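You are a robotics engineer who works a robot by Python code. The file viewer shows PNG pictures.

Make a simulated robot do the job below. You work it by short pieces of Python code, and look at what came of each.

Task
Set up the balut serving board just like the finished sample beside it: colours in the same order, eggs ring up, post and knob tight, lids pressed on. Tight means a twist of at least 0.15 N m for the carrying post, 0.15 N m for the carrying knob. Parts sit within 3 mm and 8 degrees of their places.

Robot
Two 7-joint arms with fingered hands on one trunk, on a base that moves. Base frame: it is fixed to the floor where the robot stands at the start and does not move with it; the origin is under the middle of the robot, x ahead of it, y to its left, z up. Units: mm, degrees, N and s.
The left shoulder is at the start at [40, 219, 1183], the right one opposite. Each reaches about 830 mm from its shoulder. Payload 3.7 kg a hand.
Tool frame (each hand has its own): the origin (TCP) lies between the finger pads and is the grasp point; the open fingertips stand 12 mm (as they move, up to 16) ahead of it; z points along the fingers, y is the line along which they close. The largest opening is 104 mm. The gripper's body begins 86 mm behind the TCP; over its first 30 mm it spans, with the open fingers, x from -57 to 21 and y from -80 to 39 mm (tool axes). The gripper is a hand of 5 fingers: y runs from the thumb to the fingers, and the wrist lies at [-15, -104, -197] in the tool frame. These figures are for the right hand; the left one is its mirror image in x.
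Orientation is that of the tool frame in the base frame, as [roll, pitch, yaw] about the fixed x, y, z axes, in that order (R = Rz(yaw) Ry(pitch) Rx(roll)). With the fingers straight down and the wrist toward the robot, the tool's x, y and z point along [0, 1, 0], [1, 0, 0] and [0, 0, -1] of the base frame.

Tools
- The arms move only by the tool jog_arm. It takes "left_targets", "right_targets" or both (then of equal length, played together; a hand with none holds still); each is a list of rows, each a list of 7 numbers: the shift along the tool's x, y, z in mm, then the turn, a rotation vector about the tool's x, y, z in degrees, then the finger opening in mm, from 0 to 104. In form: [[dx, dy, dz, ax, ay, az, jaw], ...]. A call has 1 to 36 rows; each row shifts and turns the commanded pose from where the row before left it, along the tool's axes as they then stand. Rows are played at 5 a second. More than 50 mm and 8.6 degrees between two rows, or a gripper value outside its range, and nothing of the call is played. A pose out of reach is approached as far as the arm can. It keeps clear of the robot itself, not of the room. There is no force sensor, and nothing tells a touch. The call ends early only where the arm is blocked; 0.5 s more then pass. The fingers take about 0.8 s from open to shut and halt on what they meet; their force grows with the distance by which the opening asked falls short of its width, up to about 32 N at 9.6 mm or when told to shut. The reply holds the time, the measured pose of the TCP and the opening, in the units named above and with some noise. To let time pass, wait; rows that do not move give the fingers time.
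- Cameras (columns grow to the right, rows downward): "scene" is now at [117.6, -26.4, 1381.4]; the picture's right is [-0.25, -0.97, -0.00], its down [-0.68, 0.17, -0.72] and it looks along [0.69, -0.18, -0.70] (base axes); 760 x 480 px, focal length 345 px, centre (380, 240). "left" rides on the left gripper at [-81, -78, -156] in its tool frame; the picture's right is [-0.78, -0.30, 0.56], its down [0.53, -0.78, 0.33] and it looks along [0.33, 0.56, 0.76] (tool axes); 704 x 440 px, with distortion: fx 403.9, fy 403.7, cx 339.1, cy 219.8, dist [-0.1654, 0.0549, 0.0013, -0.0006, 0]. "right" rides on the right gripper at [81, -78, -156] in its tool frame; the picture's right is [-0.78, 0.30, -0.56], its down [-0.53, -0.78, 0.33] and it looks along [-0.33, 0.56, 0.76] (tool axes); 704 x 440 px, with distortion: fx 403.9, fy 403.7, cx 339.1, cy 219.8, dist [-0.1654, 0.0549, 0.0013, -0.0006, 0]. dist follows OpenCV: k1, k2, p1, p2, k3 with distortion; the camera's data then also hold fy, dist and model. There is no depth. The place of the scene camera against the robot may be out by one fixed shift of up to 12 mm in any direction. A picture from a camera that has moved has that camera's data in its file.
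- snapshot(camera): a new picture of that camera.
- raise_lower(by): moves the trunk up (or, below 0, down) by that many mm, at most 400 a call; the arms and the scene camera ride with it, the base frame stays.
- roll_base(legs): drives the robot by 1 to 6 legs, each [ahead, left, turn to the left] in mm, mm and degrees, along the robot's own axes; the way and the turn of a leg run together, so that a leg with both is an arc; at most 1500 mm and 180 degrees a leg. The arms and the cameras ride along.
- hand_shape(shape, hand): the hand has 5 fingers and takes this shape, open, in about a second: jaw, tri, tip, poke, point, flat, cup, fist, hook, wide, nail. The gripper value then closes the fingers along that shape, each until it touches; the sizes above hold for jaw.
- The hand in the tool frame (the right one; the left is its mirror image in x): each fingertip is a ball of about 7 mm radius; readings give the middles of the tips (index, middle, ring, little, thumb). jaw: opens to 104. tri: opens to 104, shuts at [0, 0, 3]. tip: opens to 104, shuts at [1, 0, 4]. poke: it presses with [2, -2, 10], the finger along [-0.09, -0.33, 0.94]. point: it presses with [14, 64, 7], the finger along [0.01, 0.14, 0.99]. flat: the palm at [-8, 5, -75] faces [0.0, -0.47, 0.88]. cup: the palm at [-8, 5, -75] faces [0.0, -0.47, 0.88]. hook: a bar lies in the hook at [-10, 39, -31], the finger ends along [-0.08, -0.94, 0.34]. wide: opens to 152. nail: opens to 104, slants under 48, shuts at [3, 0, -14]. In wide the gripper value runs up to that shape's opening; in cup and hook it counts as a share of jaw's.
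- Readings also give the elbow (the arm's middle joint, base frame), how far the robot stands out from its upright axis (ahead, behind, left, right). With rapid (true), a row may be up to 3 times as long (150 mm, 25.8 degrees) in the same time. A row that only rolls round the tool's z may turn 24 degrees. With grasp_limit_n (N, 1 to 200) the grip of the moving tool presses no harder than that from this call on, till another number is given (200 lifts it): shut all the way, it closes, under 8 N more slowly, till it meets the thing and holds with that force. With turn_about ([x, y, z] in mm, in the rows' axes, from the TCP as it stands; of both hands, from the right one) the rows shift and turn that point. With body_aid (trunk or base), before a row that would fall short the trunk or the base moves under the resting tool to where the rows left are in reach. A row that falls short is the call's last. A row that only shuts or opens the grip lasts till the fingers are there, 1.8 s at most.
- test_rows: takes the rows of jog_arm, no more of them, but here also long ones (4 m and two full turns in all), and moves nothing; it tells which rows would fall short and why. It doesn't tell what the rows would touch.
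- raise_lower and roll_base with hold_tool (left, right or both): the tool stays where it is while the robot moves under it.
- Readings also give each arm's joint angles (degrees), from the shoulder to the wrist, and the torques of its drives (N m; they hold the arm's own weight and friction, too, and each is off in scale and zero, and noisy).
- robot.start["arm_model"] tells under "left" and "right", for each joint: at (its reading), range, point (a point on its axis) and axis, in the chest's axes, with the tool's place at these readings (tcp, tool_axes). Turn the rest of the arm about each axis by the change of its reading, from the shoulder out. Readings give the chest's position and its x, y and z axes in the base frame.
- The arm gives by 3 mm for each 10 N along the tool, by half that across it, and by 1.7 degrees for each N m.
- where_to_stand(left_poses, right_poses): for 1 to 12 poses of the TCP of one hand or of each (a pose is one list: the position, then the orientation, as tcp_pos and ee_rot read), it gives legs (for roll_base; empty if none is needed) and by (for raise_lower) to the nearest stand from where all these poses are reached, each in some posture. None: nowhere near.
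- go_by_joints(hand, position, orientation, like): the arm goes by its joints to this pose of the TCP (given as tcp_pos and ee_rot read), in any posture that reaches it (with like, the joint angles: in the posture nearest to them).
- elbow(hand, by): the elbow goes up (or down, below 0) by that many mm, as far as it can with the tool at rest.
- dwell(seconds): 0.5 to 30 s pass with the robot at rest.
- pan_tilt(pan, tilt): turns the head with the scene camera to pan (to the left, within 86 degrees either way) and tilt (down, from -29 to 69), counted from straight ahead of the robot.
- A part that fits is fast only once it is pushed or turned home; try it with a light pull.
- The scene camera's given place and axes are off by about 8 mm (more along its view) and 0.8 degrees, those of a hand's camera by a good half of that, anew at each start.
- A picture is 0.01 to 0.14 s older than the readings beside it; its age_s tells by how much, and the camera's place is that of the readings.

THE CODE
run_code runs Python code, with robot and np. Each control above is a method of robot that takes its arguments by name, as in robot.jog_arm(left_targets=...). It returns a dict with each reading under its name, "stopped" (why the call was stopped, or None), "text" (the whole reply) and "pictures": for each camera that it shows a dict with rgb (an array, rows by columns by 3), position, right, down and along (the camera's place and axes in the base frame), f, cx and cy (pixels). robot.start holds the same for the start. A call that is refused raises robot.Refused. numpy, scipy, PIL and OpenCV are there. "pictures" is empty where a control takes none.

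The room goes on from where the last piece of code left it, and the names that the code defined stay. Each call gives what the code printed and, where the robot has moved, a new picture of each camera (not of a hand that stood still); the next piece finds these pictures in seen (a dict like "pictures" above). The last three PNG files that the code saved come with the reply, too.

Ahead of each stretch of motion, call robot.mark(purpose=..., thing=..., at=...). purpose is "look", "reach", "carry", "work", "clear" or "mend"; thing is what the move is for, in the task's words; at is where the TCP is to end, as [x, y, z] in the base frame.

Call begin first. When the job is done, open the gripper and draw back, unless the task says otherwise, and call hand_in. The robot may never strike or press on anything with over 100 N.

Request:
begin()

```text
The code runs in /workdir/runs/start0.
time_s: 0.0
left_tcp_pos: [535.0, -7.9, 1091.4]
left_ee_rot: [-179.9, -0.1, 90.0]
left_opening: 103.6
left_shape: jaw
left_fingertips: [[-6.1, 58.0, 3.1], [11.1, 58.6, 4.0], [28.1, 60.3, 0.0], [43.6, 56.9, -18.9], [-0.2, -59.1, 1.7]]
left_joint angles: [94.1, 14.7, -75.3, 91.5, -121.8, 95.3, -108.8]
left_joint torques: [14.73, -0.14, 5.98, 0.26, -0.79, -0.34, -0.12]
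left_elbow: [352.3, 281.9, 1210.8]
right_tcp_pos: [374.5, -333.0, 1183.6]
right_ee_rot: [-179.9, -0.1, 90.1]
right_opening: 103.6
right_shape: jaw
right_fingertips: [[5.5, 58.0, 2.7], [-11.3, 59.6, 3.8], [-27.9, 59.0, -0.3], [-42.8, 57.1, -19.2], [-0.4, -58.7, 2.3]]
right_joint angles: [3.3, 106.7, 30.7, 122.8, -80.5, 79.1, -139.2]
right_joint torques: [6.18, 11.25, 4.2, -2.75, -0.49, -0.6, 0.21]
right_elbow: [51.9, -519.9, 1286.0]
trunk travel left (down, up): [-419.0, 52.0]
robot x, y, heading: [-0.0, 0.2, -0.1]
stands out: [611.0, 330.0, 345.0, 597.0]
chest position: [2.6, -0.9, 1183.2]
chest axes: [[1.0, 0.0, -0.0018], [0.0, 1.0, 0.0017], [0.0018, -0.0017, 1.0]]
head pan, tilt: [-14.2, 44.2]
at 0 s; pictures: scene, right, left
```

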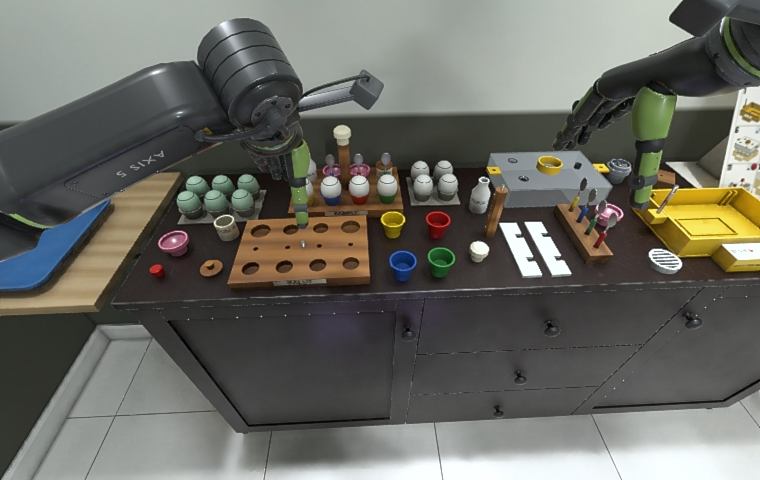

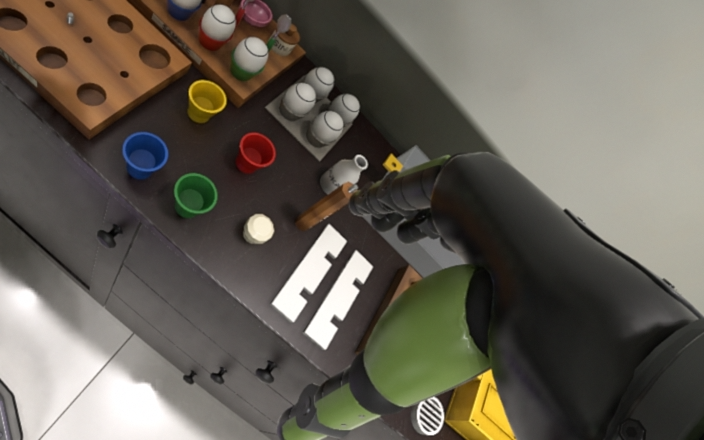

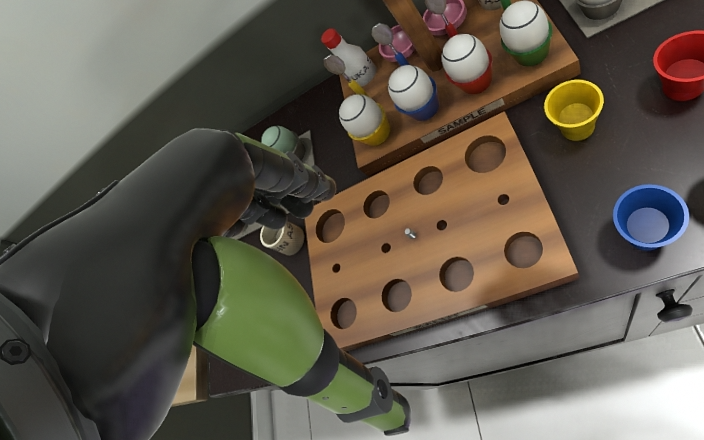

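```python
import cv2, json
from PIL import Image
print(robot.start.keys())
for k,v in robot.start.items():
    if k not in('pictures','text'): print(k, v)
P=robot.start['pictures']
for k,p in P.items():
    print(k,{a:b for a,b in p.items() if a!='rgb'})
def crop(p,box,s,name):
    im=p['rgb'] if isinstance(p,dict) else p
    x0,y0,x1,y1=box
    c=cv2.resize(im[y0:y1,x0:x1],None,fx=s,fy=s,interpolation=cv2.INTER_CUBIC)
    Image.fromarray(c).save(name)
crop(P['scene'],(130,110,430,310),5,'a.png')
crop(P['scene'],(380,110,760,310),4,'b.png')
crop(P['left'],(240,0,704,260),3,'c.png')
```

```text
dict_keys(['stopped', 'text', 'time_s', 'left_tcp_pos', 'left_ee_rot', 'left_opening', 'left_shape', 'left_fingertips', 'left_joint angles', 'left_joint torques', 'left_elbow', 'right_tcp_pos', 'right_ee_rot', 'right_opening', 'right_shape', 'right_fingertips', 'right_joint angles', 'right_joint torques', 'right_elbow', 'trunk travel left (down, up)', 'robot x, y, heading', 'stands out', 'chest position', 'chest axes', 'head pan, tilt', 'pictures', 'arm_model'])
stopped None
time_s 0.0
left_tcp_pos [535.0, -7.9, 1091.4]
left_ee_rot [-179.9, -0.1, 90.0]
left_opening 103.6
left_shape jaw
left_fingertips [[-6.1, 58.0, 3.1], [11.1, 58.6, 4.0], [28.1, 60.3, 0.0], [43.6, 56.9, -18.9], [-0.2, -59.1, 1.7]]
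left_joint angles [94.1, 14.7, -75.3, 91.5, -121.8, 95.3, -108.8]
left_joint torques [14.73, -0.14, 5.98, 0.26, -0.79, -0.34, -0.12]
left_elbow [352.3, 281.9, 1210.8]
right_tcp_pos [374.5, -333.0, 1183.6]
right_ee_rot [-179.9, -0.1, 90.1]
right_opening 103.6
right_shape jaw
right_fingertips [[5.5, 58.0, 2.7], [-11.3, 59.6, 3.8], [-27.9, 59.0, -0.3], [-42.8, 57.1, -19.2], [-0.4, -58.7, 2.3]]
right_joint angles [3.3, 106.7, 30.7, 122.8, -80.5, 79.1, -139.2]
right_joint torques [6.18, 11.25, 4.2, -2.75, -0.49, -0.6, 0.21]
right_elbow [51.9, -519.9, 1286.0]
trunk travel left (down, up) [-419.0, 52.0]
robot x, y, heading [-0.0, 0.2, -0.1]
stands out [611.0, 330.0, 345.0, 597.0]
chest position [2.6, -0.9, 1183.2]
chest axes [[1.0, 0.0, -0.0018], [0.0, 1.0, 0.0017], [0.0018, -0.0017, 1.0]]
head pan, tilt [-14.2, 44.2]
arm_model {'left': {'at': [94.05, 14.69, -75.3, 91.53, -121.78, 95.32, -108.85], 'range': [[-66.0, 170.0], [-23.0, 147.0], [-147.0, 147.0], [2.0, 144.0], [-164.0, 164.0], [-115.0, 115.0], [-172.0, 172.0]], 'point': [[37.9, 152.6, 0.4], [37.9, 221.1, 0.3], [129.7, 245.3, 6.9], [348.5, 282.9, 27.8], [386.6, 199.2, 54.7], [426.6, 11.7, 108.6], [459.8, 11.6, 64.7]], 'axis': [[0.0, -1.0, 0.0017], [-0.0724, 0.0017, 0.9974], [-0.9648, -0.2537, -0.0696], [0.1342, -0.2471, -0.9597], [-0.2005, 0.9416, -0.2705], [0.7543, 0.3245, 0.5707], [-0.6039, 0.0019, 0.7971]], 'slides': [False, False, False, False, False, False, False], 'tcp': [531.5, -3.7, -88.4], 'tool_axes': [[-0.0001, 1.0, -0.0024], [1.0, 0.0001, 0.0026], [0.0026, -0.0024, -1.0]]}, 'right': {'at': [3.32, 106.66, 30.66, 122.76, -80.51, 79.12, -139.22], 'range': [[-66.0, 170.0], [-23.0, 147.0], [-147.0, 147.0], [2.0, 144.0], [-164.0, 164.0], [-115.0, 115.0], [-172.0, 172.0]], 'point': [[37.9, -148.6, 0.9], [37.9, -217.2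, 1.0], [36.3, -308.3, 28.4], [49.1, -517.9, 103.1], [124.0, -472.3, 141.6], [264.7, -344.5, 200.8], [297.9, -344.6, 157.0]], 'axis': [[0.0, -1.0, 0.0017], [-0.9982, -0.0001, -0.0597], [-0.0171, -0.9575, 0.2878], [-0.5583, 0.248, 0.7918], [0.7068, 0.6419, 0.2973], [-0.5206, 0.7565, -0.3958], [0.6038, -0.0016, -0.7971]], 'slides': [False, False, False, False, False, False, False], 'tcp': [369.6, -329.9, 3.8], 'tool_axes': [[0.0001, 1.0, -0.0019], [1.0, -0.0001, 0.0025], [0.0025, -0.0019, -1.0]]}}
scene {'position': array([ 117.6,  -26.4, 1381.4]), 'right': array([-0.2458, -0.9693, -0.0012]), 'down': array([-0.6765,  0.1724, -0.7159]), 'along': array([ 0.6942, -0.1752, -0.6982]), 'f': 344.9, 'cx': 380.0, 'cy': 240.0, 'age_s': 0.11}
right {'position': array([ 297.3, -252.1, 1339.6]), 'right': array([ 0.2962, -0.777 ,  0.5554]), 'down': array([-0.7773, -0.534 , -0.3325]), 'along': array([ 0.555 , -0.3332, -0.7622]), 'f': 403.9, 'cx': 339.1, 'cy': 219.8, 'fy': 403.7, 'dist': array([-0.1654,  0.0549,  0.0013, -0.0006,  0.    ]), 'model': 'radial', 'age_s': 0.117}
left {'position': array([ 457.8,  -88.1, 1247.1]), 'right': array([-0.2965, -0.7754, -0.5575]), 'down': array([-0.7777,  0.5348, -0.3303]), 'along': array([ 0.5542,  0.3356, -0.7617]), 'f': 403.9, 'cx': 339.1, 'cy': 219.8, 'fy': 403.7, 'dist': array([-0.1654,  0.0549,  0.0013, -0.0006,  0.    ]), 'model': 'radial', 'age_s': 0.118}
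at 0 s; pictures: a.png, b.png, c.png
```

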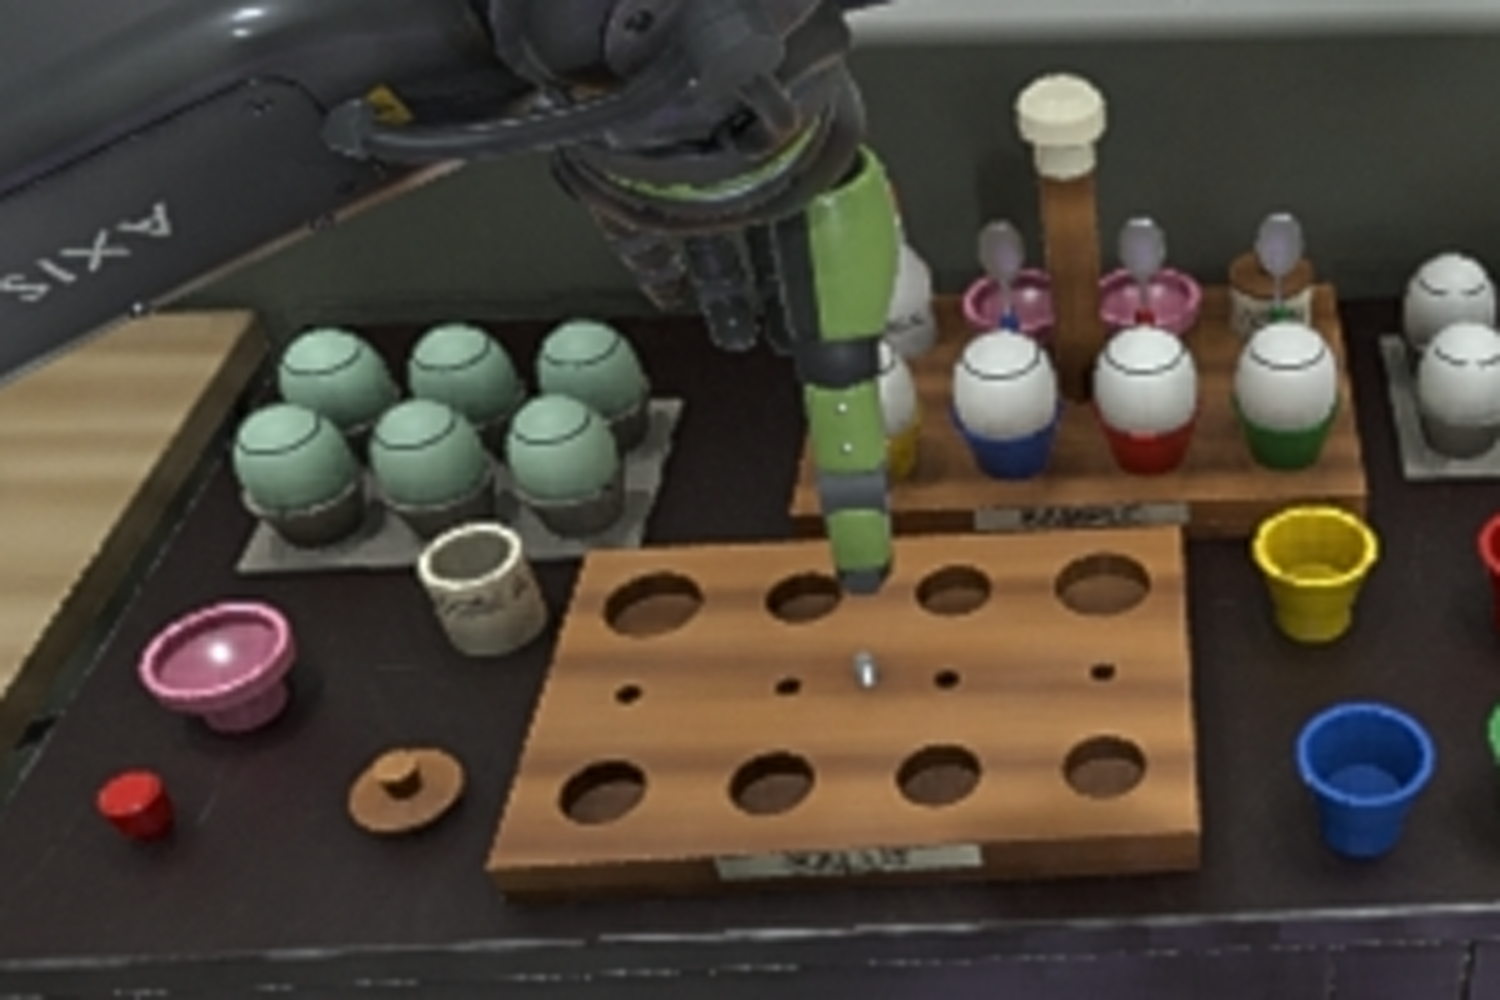

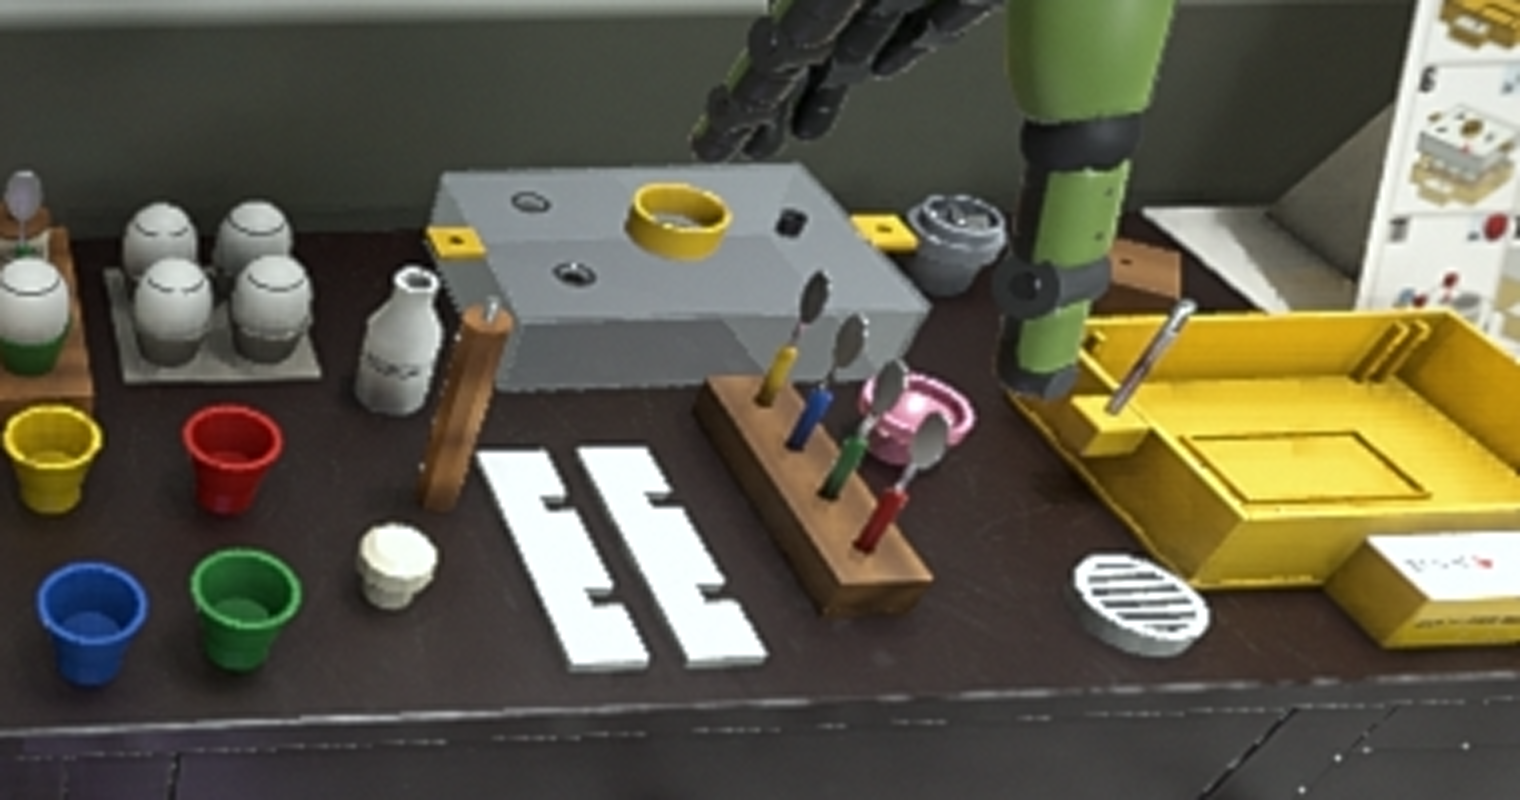

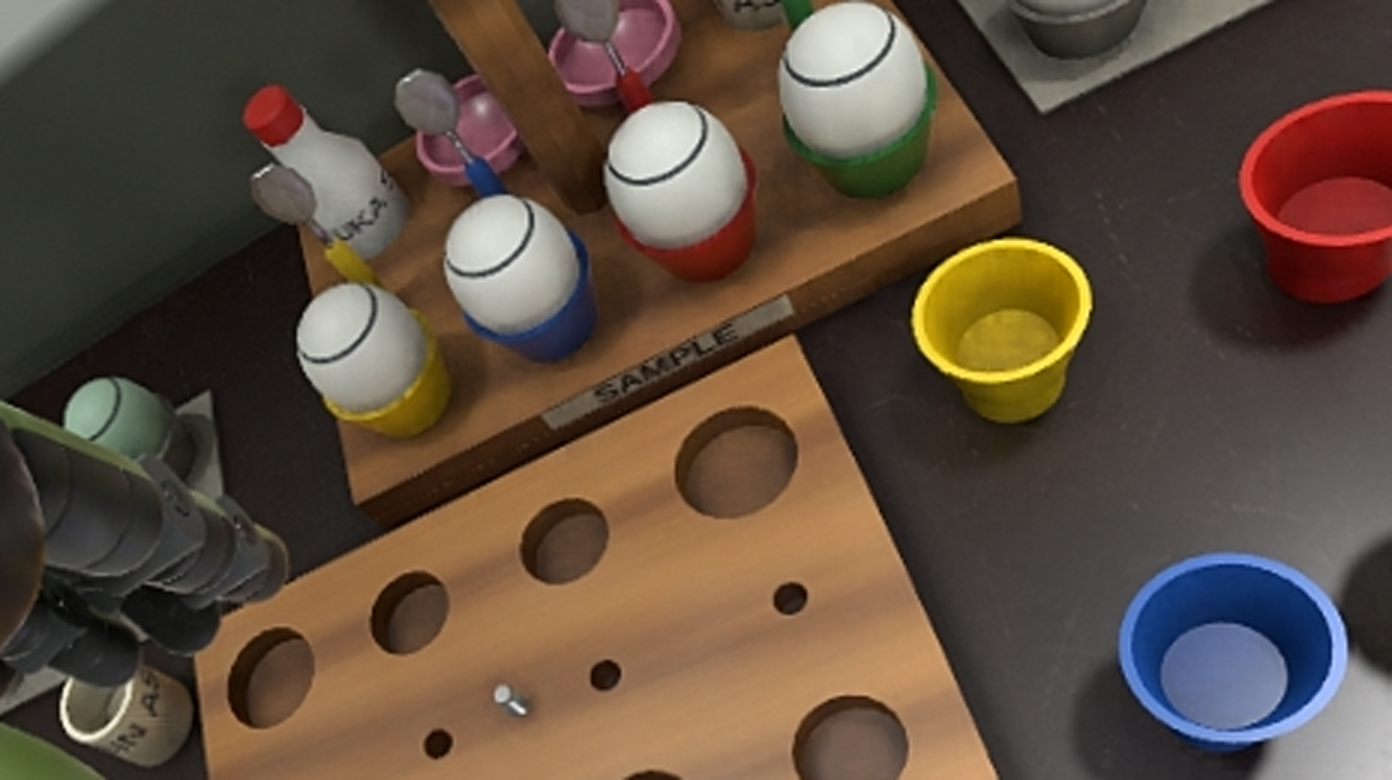

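```python
from scipy.spatial.transform import Rotation as Rot
from scipy.optimize import least_squares
np.set_printoptions(precision=1,suppress=True,linewidth=160)
def camR(p):
    R=np.array([p['right'],p['down'],p['along']],float).T
    u,s,vt=np.linalg.svd(R); return u@vt
def Kmat(p): return np.array([[p['f'],0,p['cx']],[0,p.get('fy',p['f']),p['cy']],[0,0,1.]])
def ray(p,uv):
    uv=np.array(uv,float).reshape(1,1,2)
    d=np.array(p.get('dist',np.zeros(5)),float)
    n=cv2.undistortPointsIter(uv,Kmat(p),d,None,None,(3,50,1e-9))[0,0]
    v=camR(p)@np.array([n[0],n[1],1.]); return np.array(p['position'],float),v/np.linalg.norm(v)
def proj(p,X):
    X=np.atleast_2d(np.array(X,float)); c=(X-np.array(p['position']))@camR(p)
    x=c[:,0]/c[:,2]; y=c[:,1]/c[:,2]
    if 'dist' in p:
        k1,k2,p1,p2,k3=p['dist']; r2=x*x+y*y; a=1+k1*r2+k2*r2*r2+k3*r2**3
        x,y=x*a+2*p1*x*y+p2*(r2+2*x*x), y*a+p1*(r2+2*y*y)+2*p2*x*y
    return np.c_[p['f']*x+p['cx'],p.get('fy',p['f'])*y+p['cy']]
def onz(p,uv,z):
    o,d=ray(p,uv); return o+d*(z-o[2])/d[2]
def tri(obs):
    A=np.zeros((3,3));b=np.zeros(3)
    rs=[ray(p,uv) for p,uv in obs]
    for o,d in rs:
        M=np.eye(3)-np.outer(d,d);A+=M;b+=M@o
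    X=np.linalg.solve(A,b)
    return X,[round(float(np.linalg.norm(np.cross(X-o,d))),1) for o,d in rs]
def gcrop(p,box,s,name,pts=None,step=10,gamma=1.0,lines=None):
    im=p['rgb']
    x0,y0,x1,y1=[int(v) for v in box]
    x0=max(x0,0);y0=max(y0,0);x1=min(x1,im.shape[1]);y1=min(y1,im.shape[0])
    c=cv2.resize(im[y0:y1,x0:x1],None,fx=s,fy=s,interpolation=cv2.INTER_CUBIC)
    if gamma!=1: c=(255*(c/255.)**gamma).astype(np.uint8)
    c=np.ascontiguousarray(c)
    f=lambda u,v:(int(round((u-x0+.5)*s-.5)),int(round((v-y0+.5)*s-.5)))
    if step:
      for u in range((x0//step+1)*step,x1,step):
        a=f(u,y0)[0]; cv2.line(c,(a,0),(a,8),(255,255,0),1)
        if u%(2*step)==0: cv2.putText(c,str(u),(a-14,22),0,0.45,(255,255,0),1,cv2.LINE_AA)
      for v in range((y0//step+1)*step,y1,step):
        a=f(x0,v)[1]; cv2.line(c,(0,a),(8,a),(255,255,0),1)
        if v%(2*step)==0: cv2.putText(c,str(v),(10,a+5),0,0.45,(255,255,0),1,cv2.LINE_AA)
    if pts is not None:
        for u,v in pts: cv2.drawMarker(c,f(u,v),(0,255,255),cv2.MARKER_CROSS,9,1)
    if lines is not None:
        for L in lines:
            cv2.polylines(c,[np.array([f(u,v) for u,v in L],np.int32)],False,(0,255,255),1,cv2.LINE_AA)
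    if name: Image.fromarray(c).save(name)
    return c
S0,L0,R0=P['scene'],P['left'],P['right']
gcrop(R0,(0,0,240,240),6,'a.png')
gcrop(R0,(180,0,420,260),6,'b.png')
gcrop(L0,(250,100,600,360),4,'c.png')
```

```text
at 0 s; pictures: a.png, b.png, c.png
```

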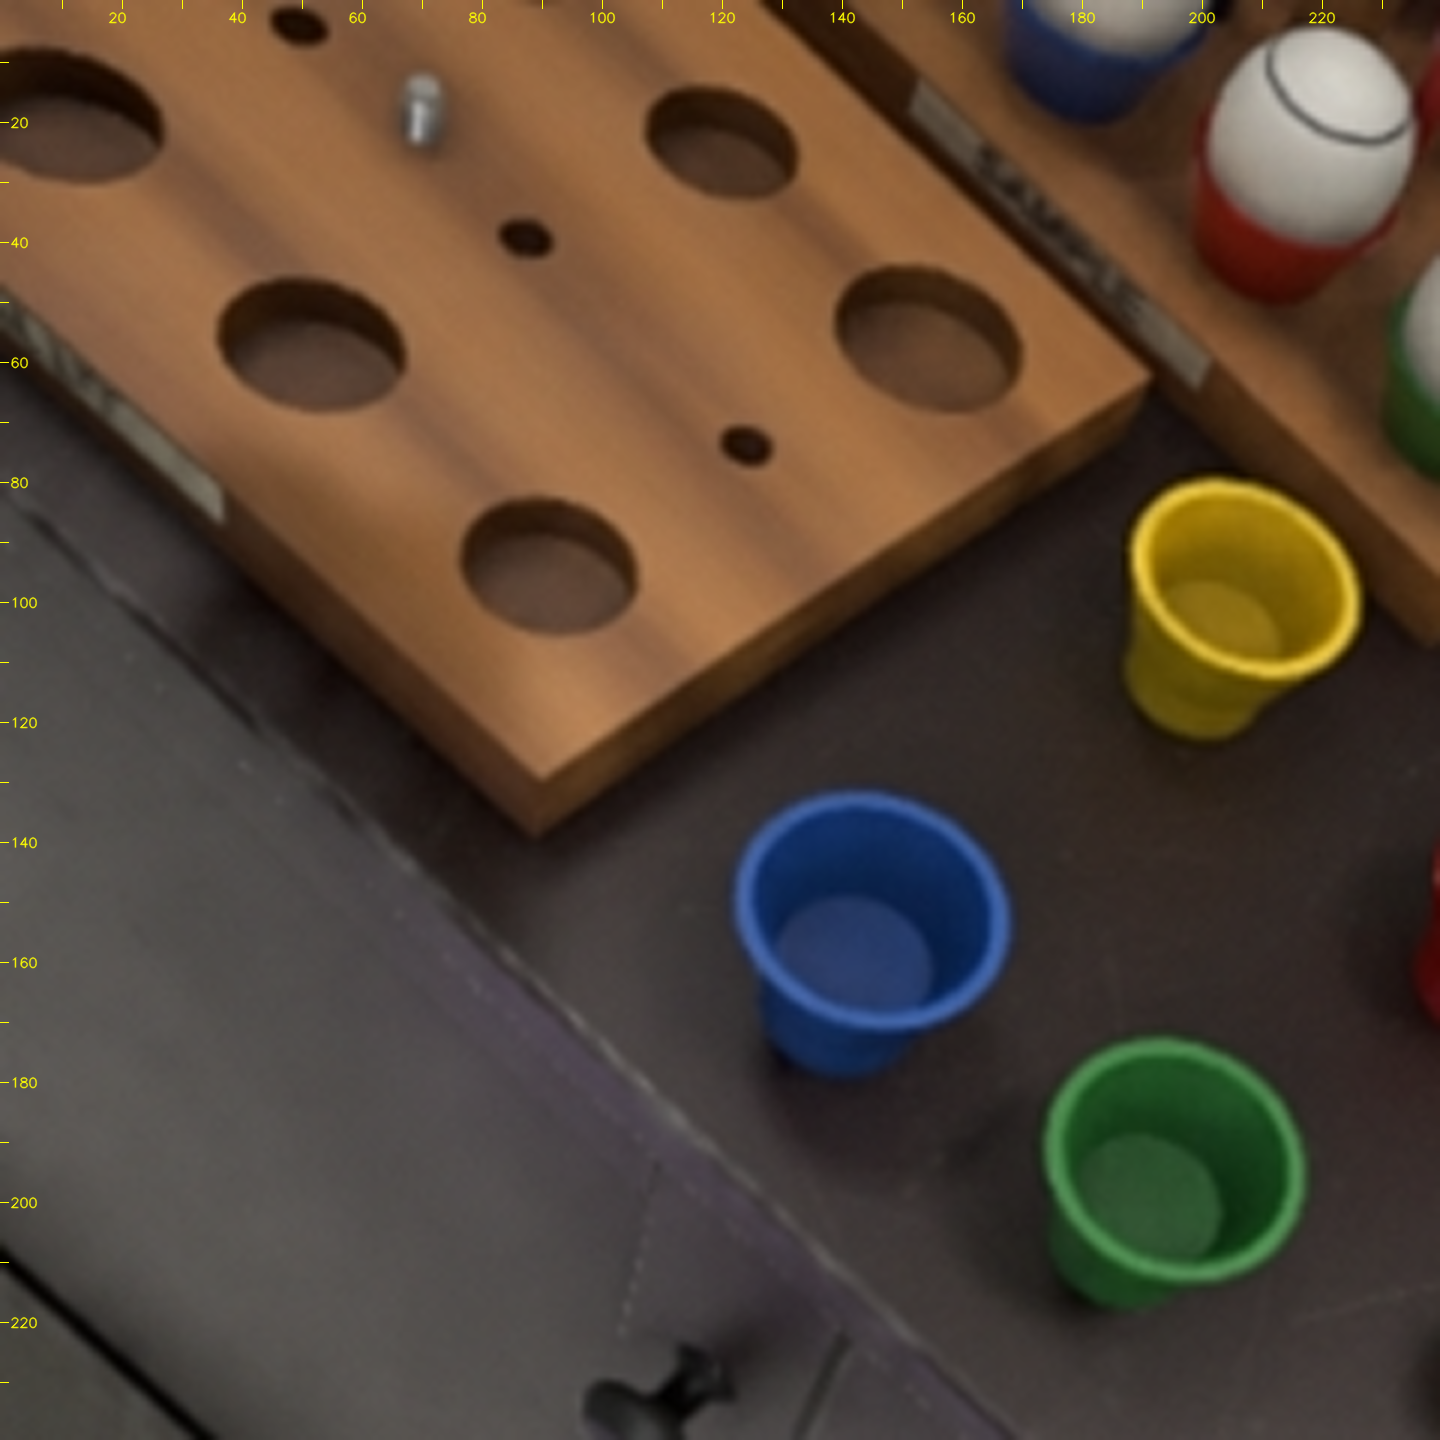

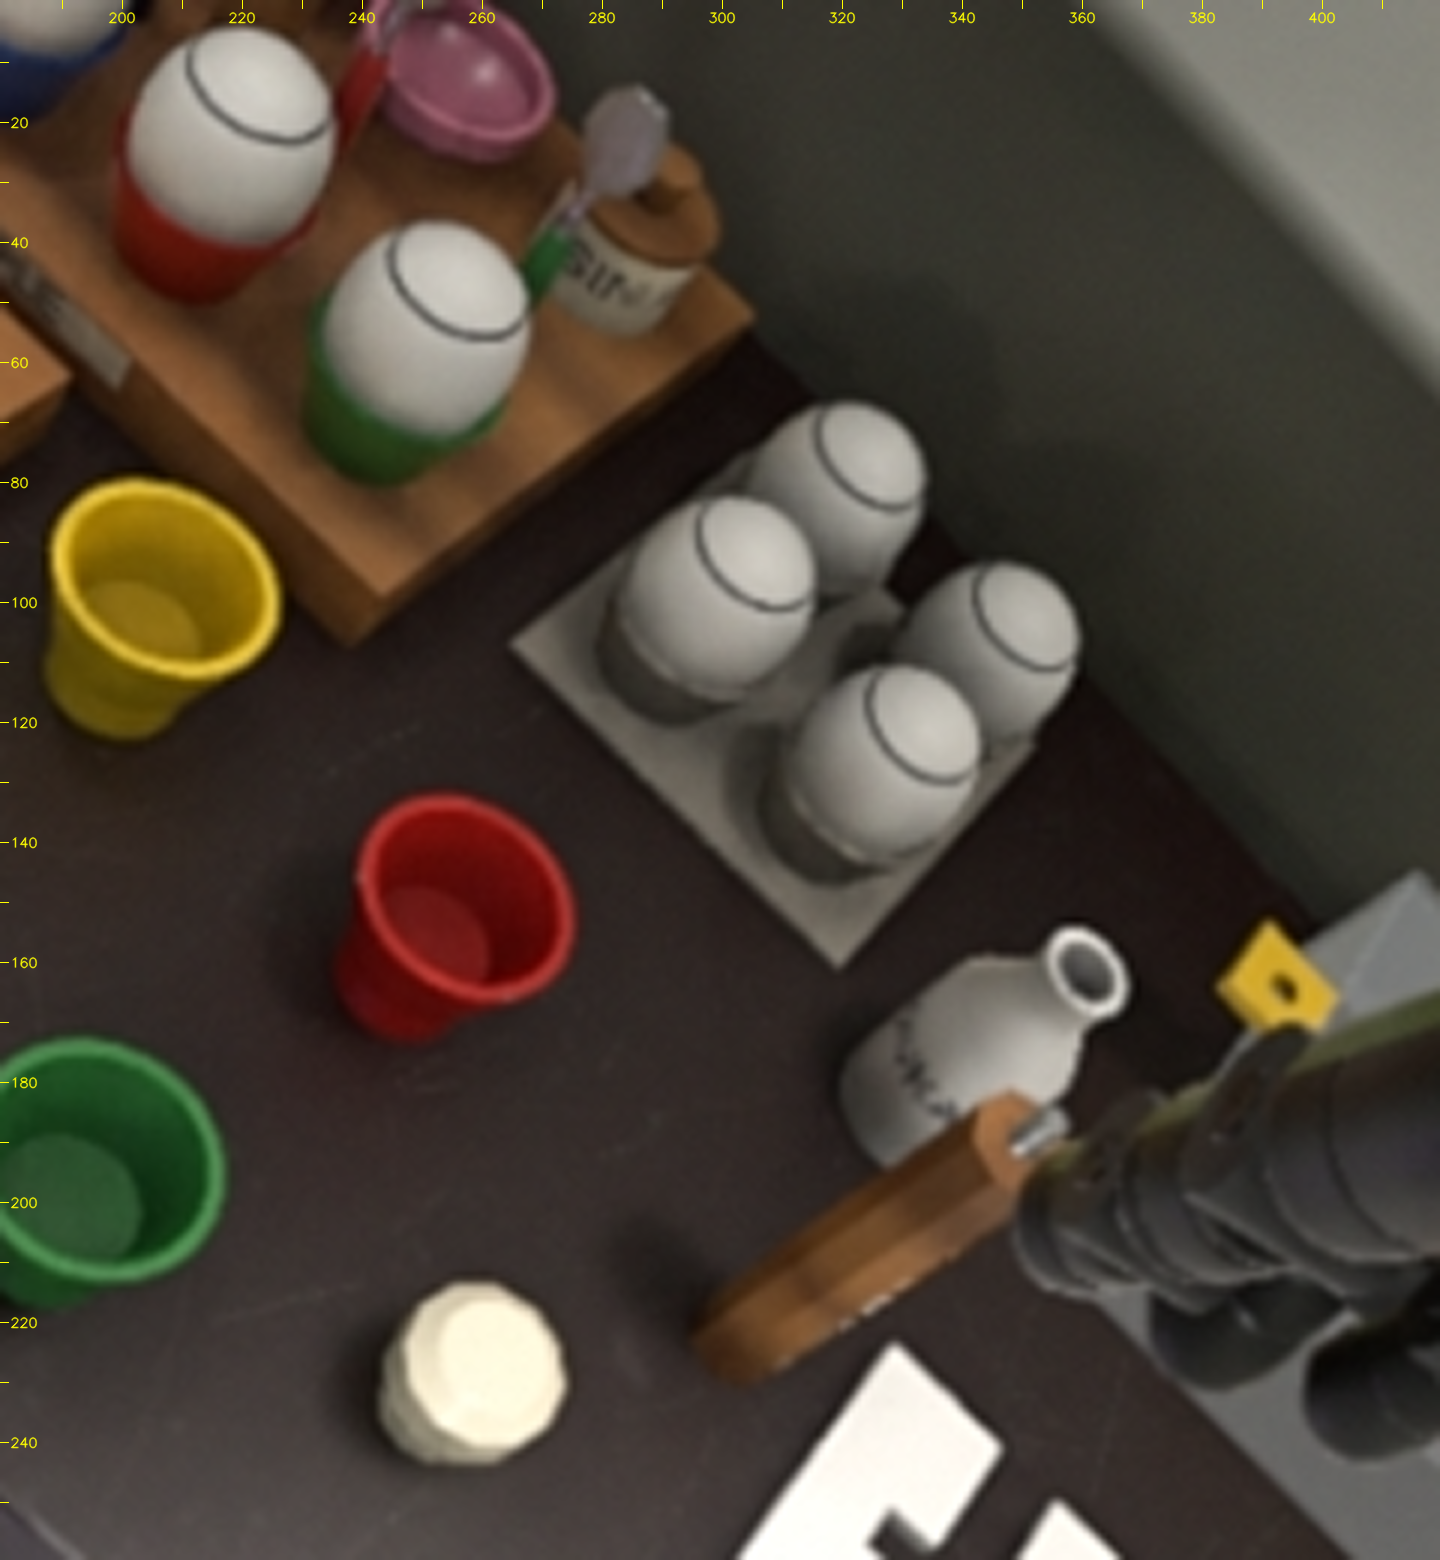

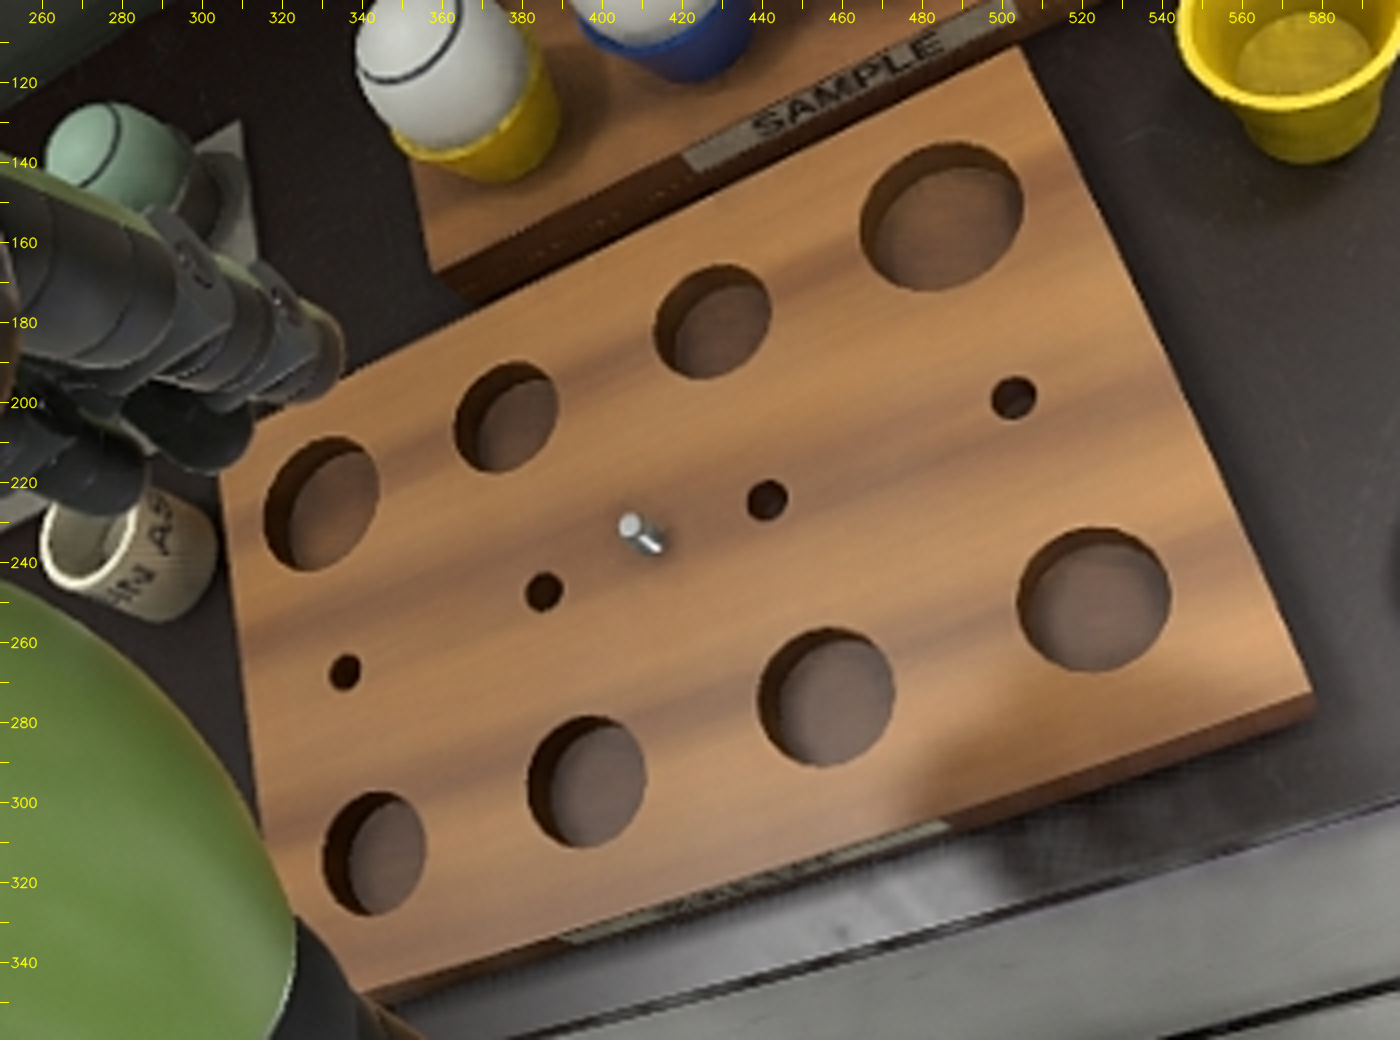

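```python
def snap(cam,n=4):
    ps=[robot.snapshot(camera=cam)['pictures'][cam] for i in range(n)]
    q=dict(ps[-1]); q['rgb']=np.mean([p['rgb'].astype(float) for p in ps],0).round().astype(np.uint8)
    for k in('position','right','down','along'): q[k]=np.mean([p[k] for p in ps],0)
    return q
r=robot.snapshot(camera='left'); print(r['text']); print(r.keys())
S0=snap('scene',6);L0=snap('left',6);R0=snap('right',6)
def c2p(x,y,box0,s): return ((x+.5)/s-.5+box0[0],(y+.5)/s-.5+box0[1])
sA=lambda x,y:c2p(x,y,(130,110),5)
rA=lambda x,y:c2p(x,y,(0,0),6)
lA=lambda x,y:c2p(x,y,(250,100),4)
obs={'h4':[(S0,sA(1103,672)),(R0,rA(747,445)),(L0,lA(1013,397))],
'h3':[(S0,sA(946,680)),(R0,rA(526,238)),(L0,lA(767,499))],
'h2':[(S0,sA(789,687)),(R0,rA(299,25)),(L0,lA(544,591))],
'cFR':[(S0,sA(1199,829)),(R0,rA(541,779)),(L0,lA(1313,690))],
'cBR':[(S0,sA(1181,527)),(R0,rA(1152,375)),(L0,lA(1020,45))],
'stud':[(S0,sA(862,660)),(R0,rA(424,85)),(L0,lA(630,526))],
}
for k,o in obs.items(): print(k,tri(o),tri(o[1:]))
gcrop(S0,(130,110,430,310),5,'a.png')
gcrop(S0,(400,130,680,300),5,'b.png')
```

```text
taken
dict_keys(['stopped', 'text', 'taken', 'pictures'])
h4 (array([645.3, -93. , 857.3]), [1.9, 2.0, 1.9]) (array([641.5, -94.2, 865.6]), [0.8, 0.8])
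h3 (array([659. , -25.8, 855.9]), [2.3, 2.1, 1.2]) (array([655.9, -27.2, 862.8]), [0.6, 0.6])
h2 (array([671.1,  40.9, 856.8]), [3.2, 1.9, 1.4]) (array([670.8,  41. , 859.6]), [0.0, 0.0])
cFR (array([ 544.1, -112.7,  863. ]), [1.4, 1.5, 1.5]) (array([ 542.6, -113.4,  869. ]), [0.6, 0.6])
cBR (array([ 734.9, -148.2,  855.6]), [3.0, 2.2, 3.4]) (array([ 727.3, -148.9,  867.2]), [1.2, 1.2])
stud (array([667.8,   7.9, 868.3]), [3.0, 2.3, 0.9]) (array([665. ,   6.3, 875. ]), [0.2, 0.2])
at 0 s; pictures: a.png, b.png
```

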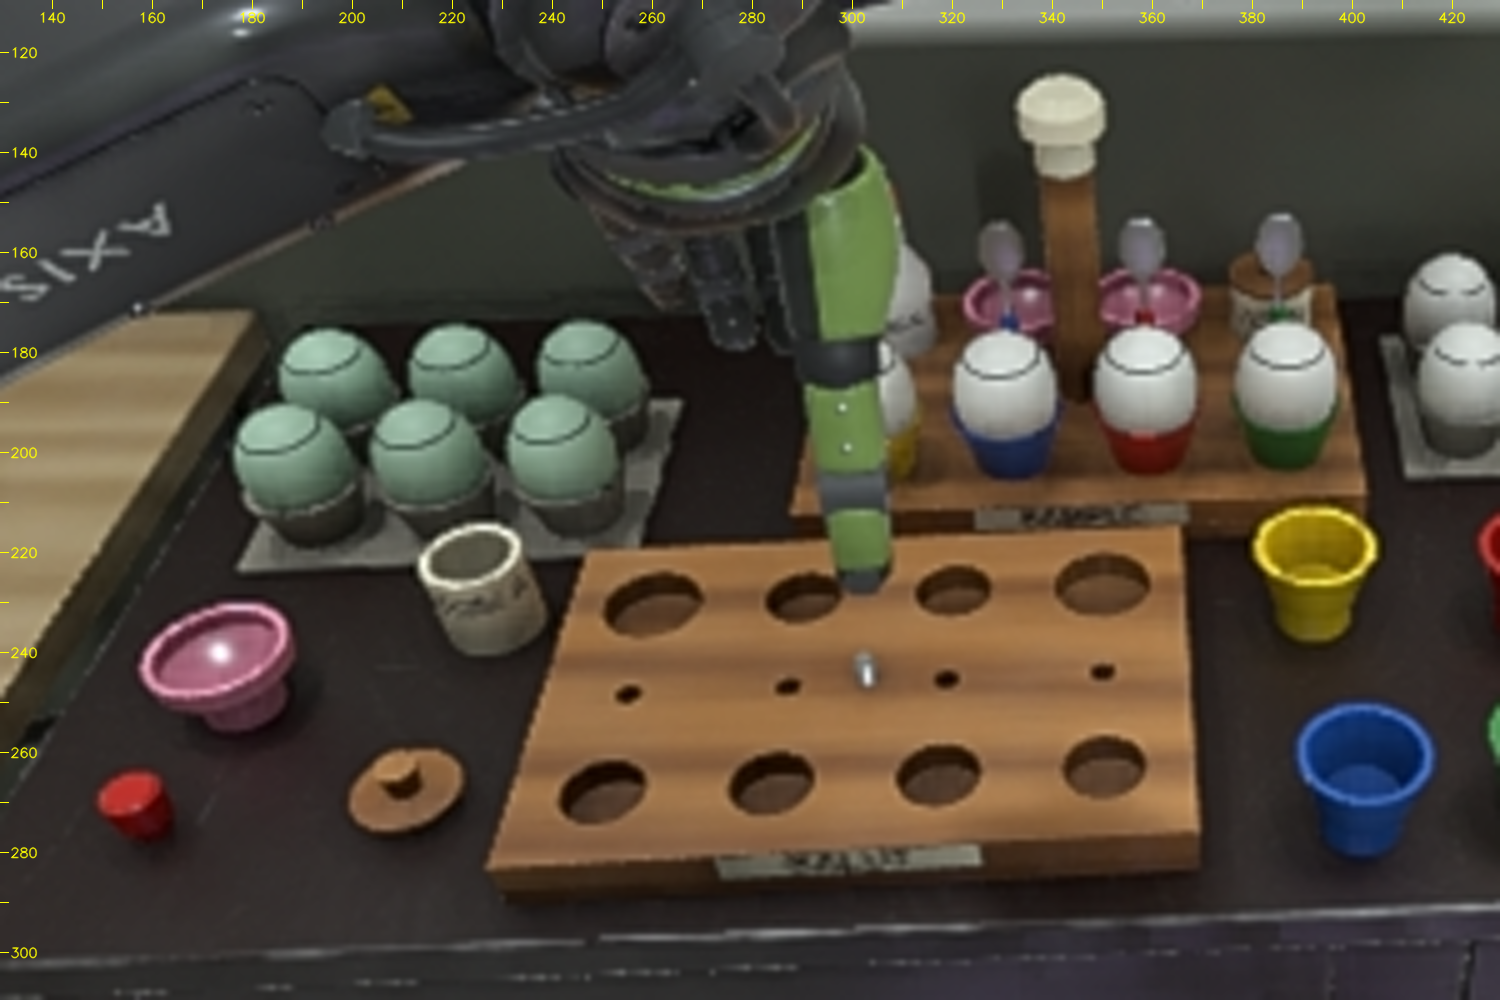

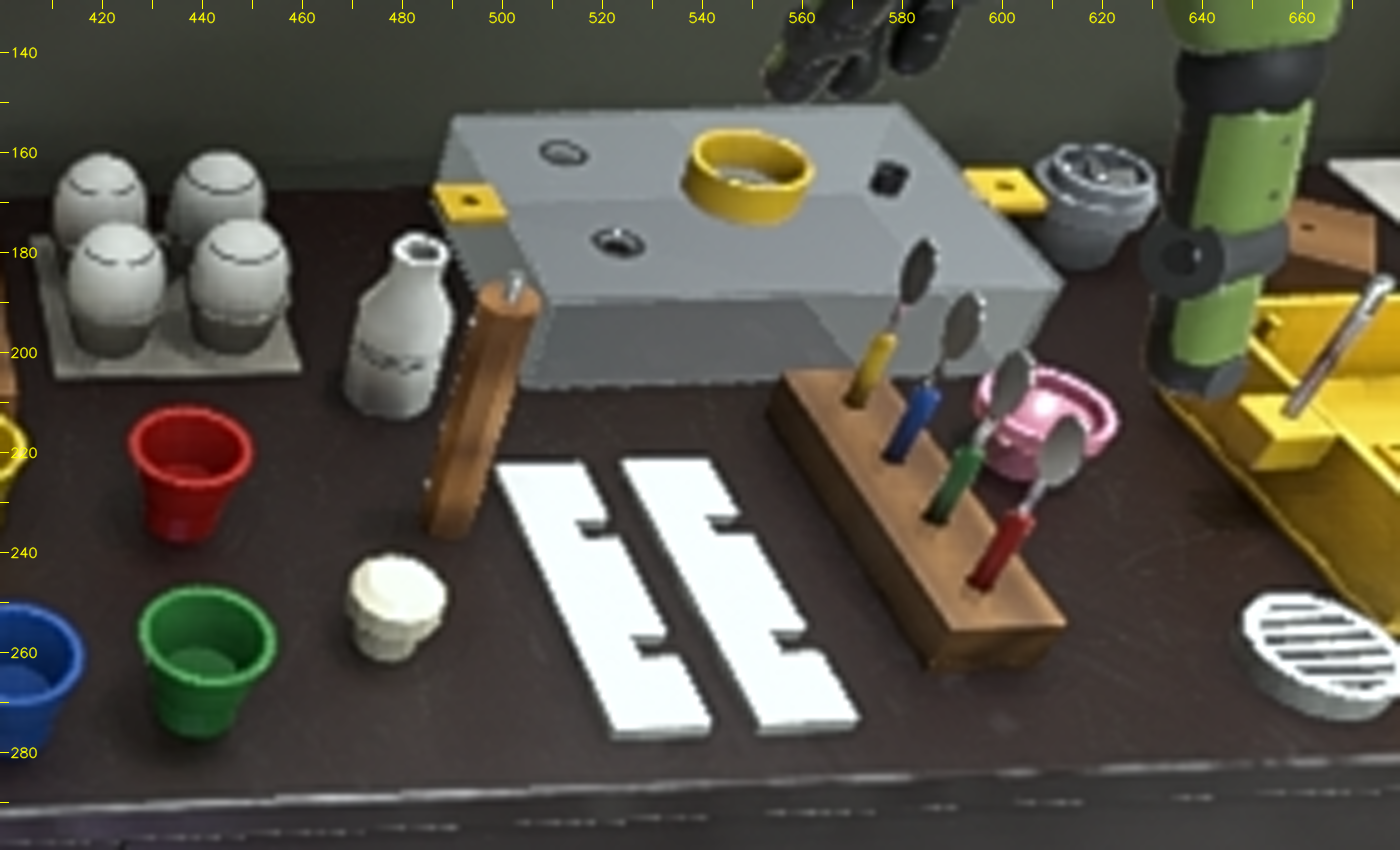

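```python
sB=lambda x,y:c2p(x,y,(400,130),5)
rB=lambda x,y:c2p(x,y,(180,0),6)
lC=lambda x,y:c2p(x,y,(240,0),3)
o2={'cFRbot':[(S0,sA(1196,866)),(R0,rA(535,838)),(L0,lA(1318,712))],
'yel rim':[(S0,sA(1315,547)),(R0,rA(1244,577)),(L0,lC(1002,311))],
'blue rim':[(S0,sA(1365,755)),(R0,rA(873,910)),(L0,lC(1233,650))],
'green rim':[(S0,sB(207,636)),(R0,rA(1174,1160))],
'red rim':[(S0,sB(190,446)),(R0,rB(466,898))],
'bottle mouth':[(S0,sB(420,251)),(R0,rB(1087,971))],
'post top':[(S0,sB(510,299)),(R0,rB(1020,1150))],
'post stud':[(S0,sB(517,277)),(R0,rB(1055,1120))],
'knob top':[(S0,sB(397,590)),(R0,rB(485,1362))],
'eggring FL':[(S0,sB(117,245)),(R0,rB(756,551))],
'eggring FR':[(S0,sB(243,243)),(R0,rB(922,724))],
'eggring BL':[(S0,sB(101,175)),(R0,rB(870,455))],
'eggring BR':[(S0,sB(221,173)),(R0,rB(1026,617))],
'tray FL':[(S0,sB(56,378)),(R0,rB(512,644))],
'tray FR':[(S0,sB(301,372)),(R0,rB(838,968))],
'div':[(S0,sB(496,465)),(R0,rB(895,1344))],
'samp FR':[(S0,sA(1366,492)),(R0,rB(383,595)),(L0,lC(1018,177))],
}
for k,o in o2.items(): print(k,tri(o))
ZT=836
for k,uv,z in [('cap',sA(132,792),ZT+20),('capbot',sA(146,822),ZT),('lid',sA(406,790),ZT+8),('lidknob',sA(398,766),ZT+20),('jar',sA(471,556),ZT+45),('jarbot',sA(494,620),ZT),('dish1',sA(216,650),ZT+30),('dish2',sB(1047,410),ZT+30),
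  ('spY',sB(857,403),ZT+25),('spB',sB(895,459),ZT+25),('spG',sB(936,519),ZT+25),('spR',sB(981,585),ZT+25),('postbot',sB(449,522),ZT),('knobbot',sB(387,640),ZT),('bottlebot',sB(388,395),ZT)]:
    print(k,onz(S0,uv,z))
for k,uv in [('B1',(321,503)),('B2',(507,417)),('B3',(713,321)),('B4',(942,216)),('F1',(374,853)),('F2',(587,781)),('F3',(826,697)),('F4',(1094,599)),('h1',(344,672)),('h2',(544,591)),('h3',(767,499)),('h4',(1013,397))]:
    print(k,onz(L0,lA(*uv),858))
```

```text
cFRbot (array([ 545. , -112.1,  838.3]), [1.4, 0.9, 1.9])
yel rim (array([ 679.6, -199.1,  878.4]), [3.4, 1.7, 4.0])
blue rim (array([ 549.6, -182.6,  882.1]), [2.6, 1.6, 2.9])
green rim (array([ 543. , -259.1,  876.7]), [0.2, 0.2])
red rim (array([ 659.6, -297.6,  870.9]), [0.0, 0.0])
bottle mouth (array([ 737.5, -443.4,  899.6]), [0.2, 0.2])
post top (array([ 632.3, -422.3,  948.2]), [1.0, 1.0])
post stud (array([ 635.8, -423.9,  957.7]), [0.2, 0.2])
knob top (array([ 563.8, -356.4,  857.3]), [0.4, 0.4])
eggring FL (array([ 810.7, -314.6,  877.9]), [1.0, 1.0])
eggring FR (array([ 799.9, -379.9,  874.8]), [0.6, 0.6])
eggring BL (array([ 876.2, -328.7,  877. ]), [0.7, 0.7])
eggring BR (array([ 866.5, -394.5,  873.9]), [0.6, 0.6])
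tray FL (array([ 781.5, -276.2,  820.9]), [0.7, 0.7])
tray FR (array([ 760.6, -405.5,  814.9]), [0.0, 0.0])
div (array([ 654.7, -460.7,  826.5]), [1.9, 1.9])
samp FR (array([ 732.7, -241.2,  860. ]), [4.1, 1.0, 4.7])
cap [673.2 299.3 856. ]
capbot [675.2 302.8 836. ]
lid [659.1 197.2 844. ]
lidknob [661.5 196.7 856. ]
jar [759. 167. 881.]
jarbot [766.9 171.  836. ]
dish1 [741.  274.7 866. ]
dish2 [ 590.1 -697.2  866. ]
spY [ 621.3 -620.3  861. ]
spB [ 581.9 -611.7  861. ]
spG [ 542.7 -603.4  861. ]
spR [ 502.8 -594.8  861. ]
postbot [ 616.8 -412.5  836. ]
knobbot [ 555.8 -352.1  836. ]
bottlebot [ 708.8 -426.   836. ]
B1 [742.   98.2 858. ]
B2 [728.9  30.  858. ]
B3 [716.2 -37.9 858. ]
B4 [ 702.9 -106.3  858. ]
F1 [628.6 120.3 858. ]
F2 [615.4  51.9 858. ]
F3 [602.5 -16.  858. ]
F4 [589.5 -84.5 858. ]
h1 [684.8 110.2 858. ]
h2 [671.8  41.5 858. ]
h3 [658.9 -26.8 858. ]
h4 [645.9 -94.7 858. ]
at 0 s; pictures: none, as the robot has not moved
```

```python
for uv in [(0,380),(10,392),(20,420),(19,440)]:
    print(uv,[onz(R0,uv,z) for z in (0,150,300)])
# table edge
for uv in [sA(0,968),sA(800,932),sA(1490,905),sB(700,783),sB(1390,758)]:
    print(onz(S0,uv,838))
for uv in [(410,421),(590,415),(236,432)]: print('plinth',onz(S0,uv,0))
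print(onz(R0,rA(760,1200),838),onz(R0,rA(100,570),838),onz(L0,lA(1390,798),838),onz(L0,lA(560,1032),838))
gcrop(R0,(0,200,360,440),4,'a.png',gamma=0.7,step=20)
AM=robot.start['arm_model']
def fk(side,q,allpts=False):
    m=AM[side]; R=np.eye(3); t=np.zeros(3); pts=[]; axs=[]
    for i in range(7):
        a=np.array(m['axis'][i]); a=a/np.linalg.norm(a); p=np.array(m['point'][i])
        pts.append(R@p+t); axs.append(R@a)
        Ri=Rot.from_rotvec(a*np.radians(q[i]-m['at'][i])).as_matrix()
        t=R@(p-Ri@p)+t; R=R@Ri
    T=np.array(m['tool_axes']).T
    out=(R@np.array(m['tcp'])+t, R@T)
    return out+(np.array(pts),np.array(axs)) if allpts else out
for s in('left','right'):
    print(fk(s,np.zeros(7),True))
print(robot.where_to_stand(right_poses=[[870,-330,875,180,0,79],[590,-697,865,180,0,79],[742,98,900,180,0,110]]))
```

```text
(0, 380) [array([230.5, -99.5,   0. ]), array([ 238. , -116.6,  150. ]), array([ 245.4, -133.7,  300. ])]
(10, 392) [array([ 214.3, -136.6,    0. ]), array([ 223.6, -149.5,  150. ]), array([ 232.9, -162.4,  300. ])]
(20, 420) [array([ 165.3, -195.8,    0. ]), array([ 180.1, -202.1,  150. ]), array([ 194.9, -208.4,  300. ])]
(19, 440) [array([ 124.7, -220.8,    0. ]), array([ 144. , -224.3,  150. ]), array([ 163.3, -227.8,  300. ])]
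[608.6 341.  838. ]
[550.6  44.9 838. ]
[ 497.1 -218.3  838. ]
[ 452.6 -437.1  838. ]
[ 395.5 -712.6  838. ]
plinth [ 526.3 -243.8    0. ]
plinth [ 379.3 -908.     0. ]
plinth [647.1 383.8   0. ]
[ 503.8 -193.1  838. ] [543.6 -12.2 838. ] [ 520.5 -116.8  838. ] [563.6  94.4 838. ]
(array([   4.2,  204.8, -830.3]), array([[-0. ,  0.8, -0.6],
       [ 1. , -0. , -0. ],
       [-0. , -0.6, -0.8]]), array([[  37.9,  152.6,    0.4],
       [  37.9,  221.1,    0.3],
       [  38.1,  221. ,  -94.9],
       [  58.5,  220.6, -316.9],
       [  38.8,  220.5, -410.7],
       [  39.1,  220. , -609.8],
       [  39.2,  220. , -664.9]]), array([[ 0., -1.,  0.],
       [ 1.,  0.,  0.],
       [-0.,  0.,  1.],
       [-0., -1.,  0.],
       [-0.,  0.,  1.],
       [ 0., -1.,  0.],
       [-0.,  0.,  1.]]))
(array([   4.1, -203.6, -829.3]), array([[ 0. ,  0.8, -0.6],
       [ 1. , -0. , -0. ],
       [-0. , -0.6, -0.8]]), array([[  37.9, -148.6,    0.9],
       [  37.9, -217.2,    1. ],
       [  38.1, -217.4,  -94.1],
       [  58.5, -217.8, -316.1],
       [  38.7, -217.9, -409.8],
       [  39.1, -218.3, -608.9],
       [  39.1, -218.3, -663.8]]), array([[ 0., -1.,  0.],
       [-1., -0., -0.],
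       [ 0., -0., -1.],
       [-0., -1.,  0.],
       [ 0., -0., -1.],
       [-0., -1.,  0.],
       [ 0., -0., -1.]]))
{'stopped': None, 'text': 'legs: [[150.0, -75.0, 0.0], [0.0, 0.0, 30.0]]\nby: -100.0', 'legs': [[150.0, -75.0, 0.0], [0.0, 0.0, 30.0]], 'by': -100.0, 'pictures': {}}
at 0 s; pictures: scene, a.png
```

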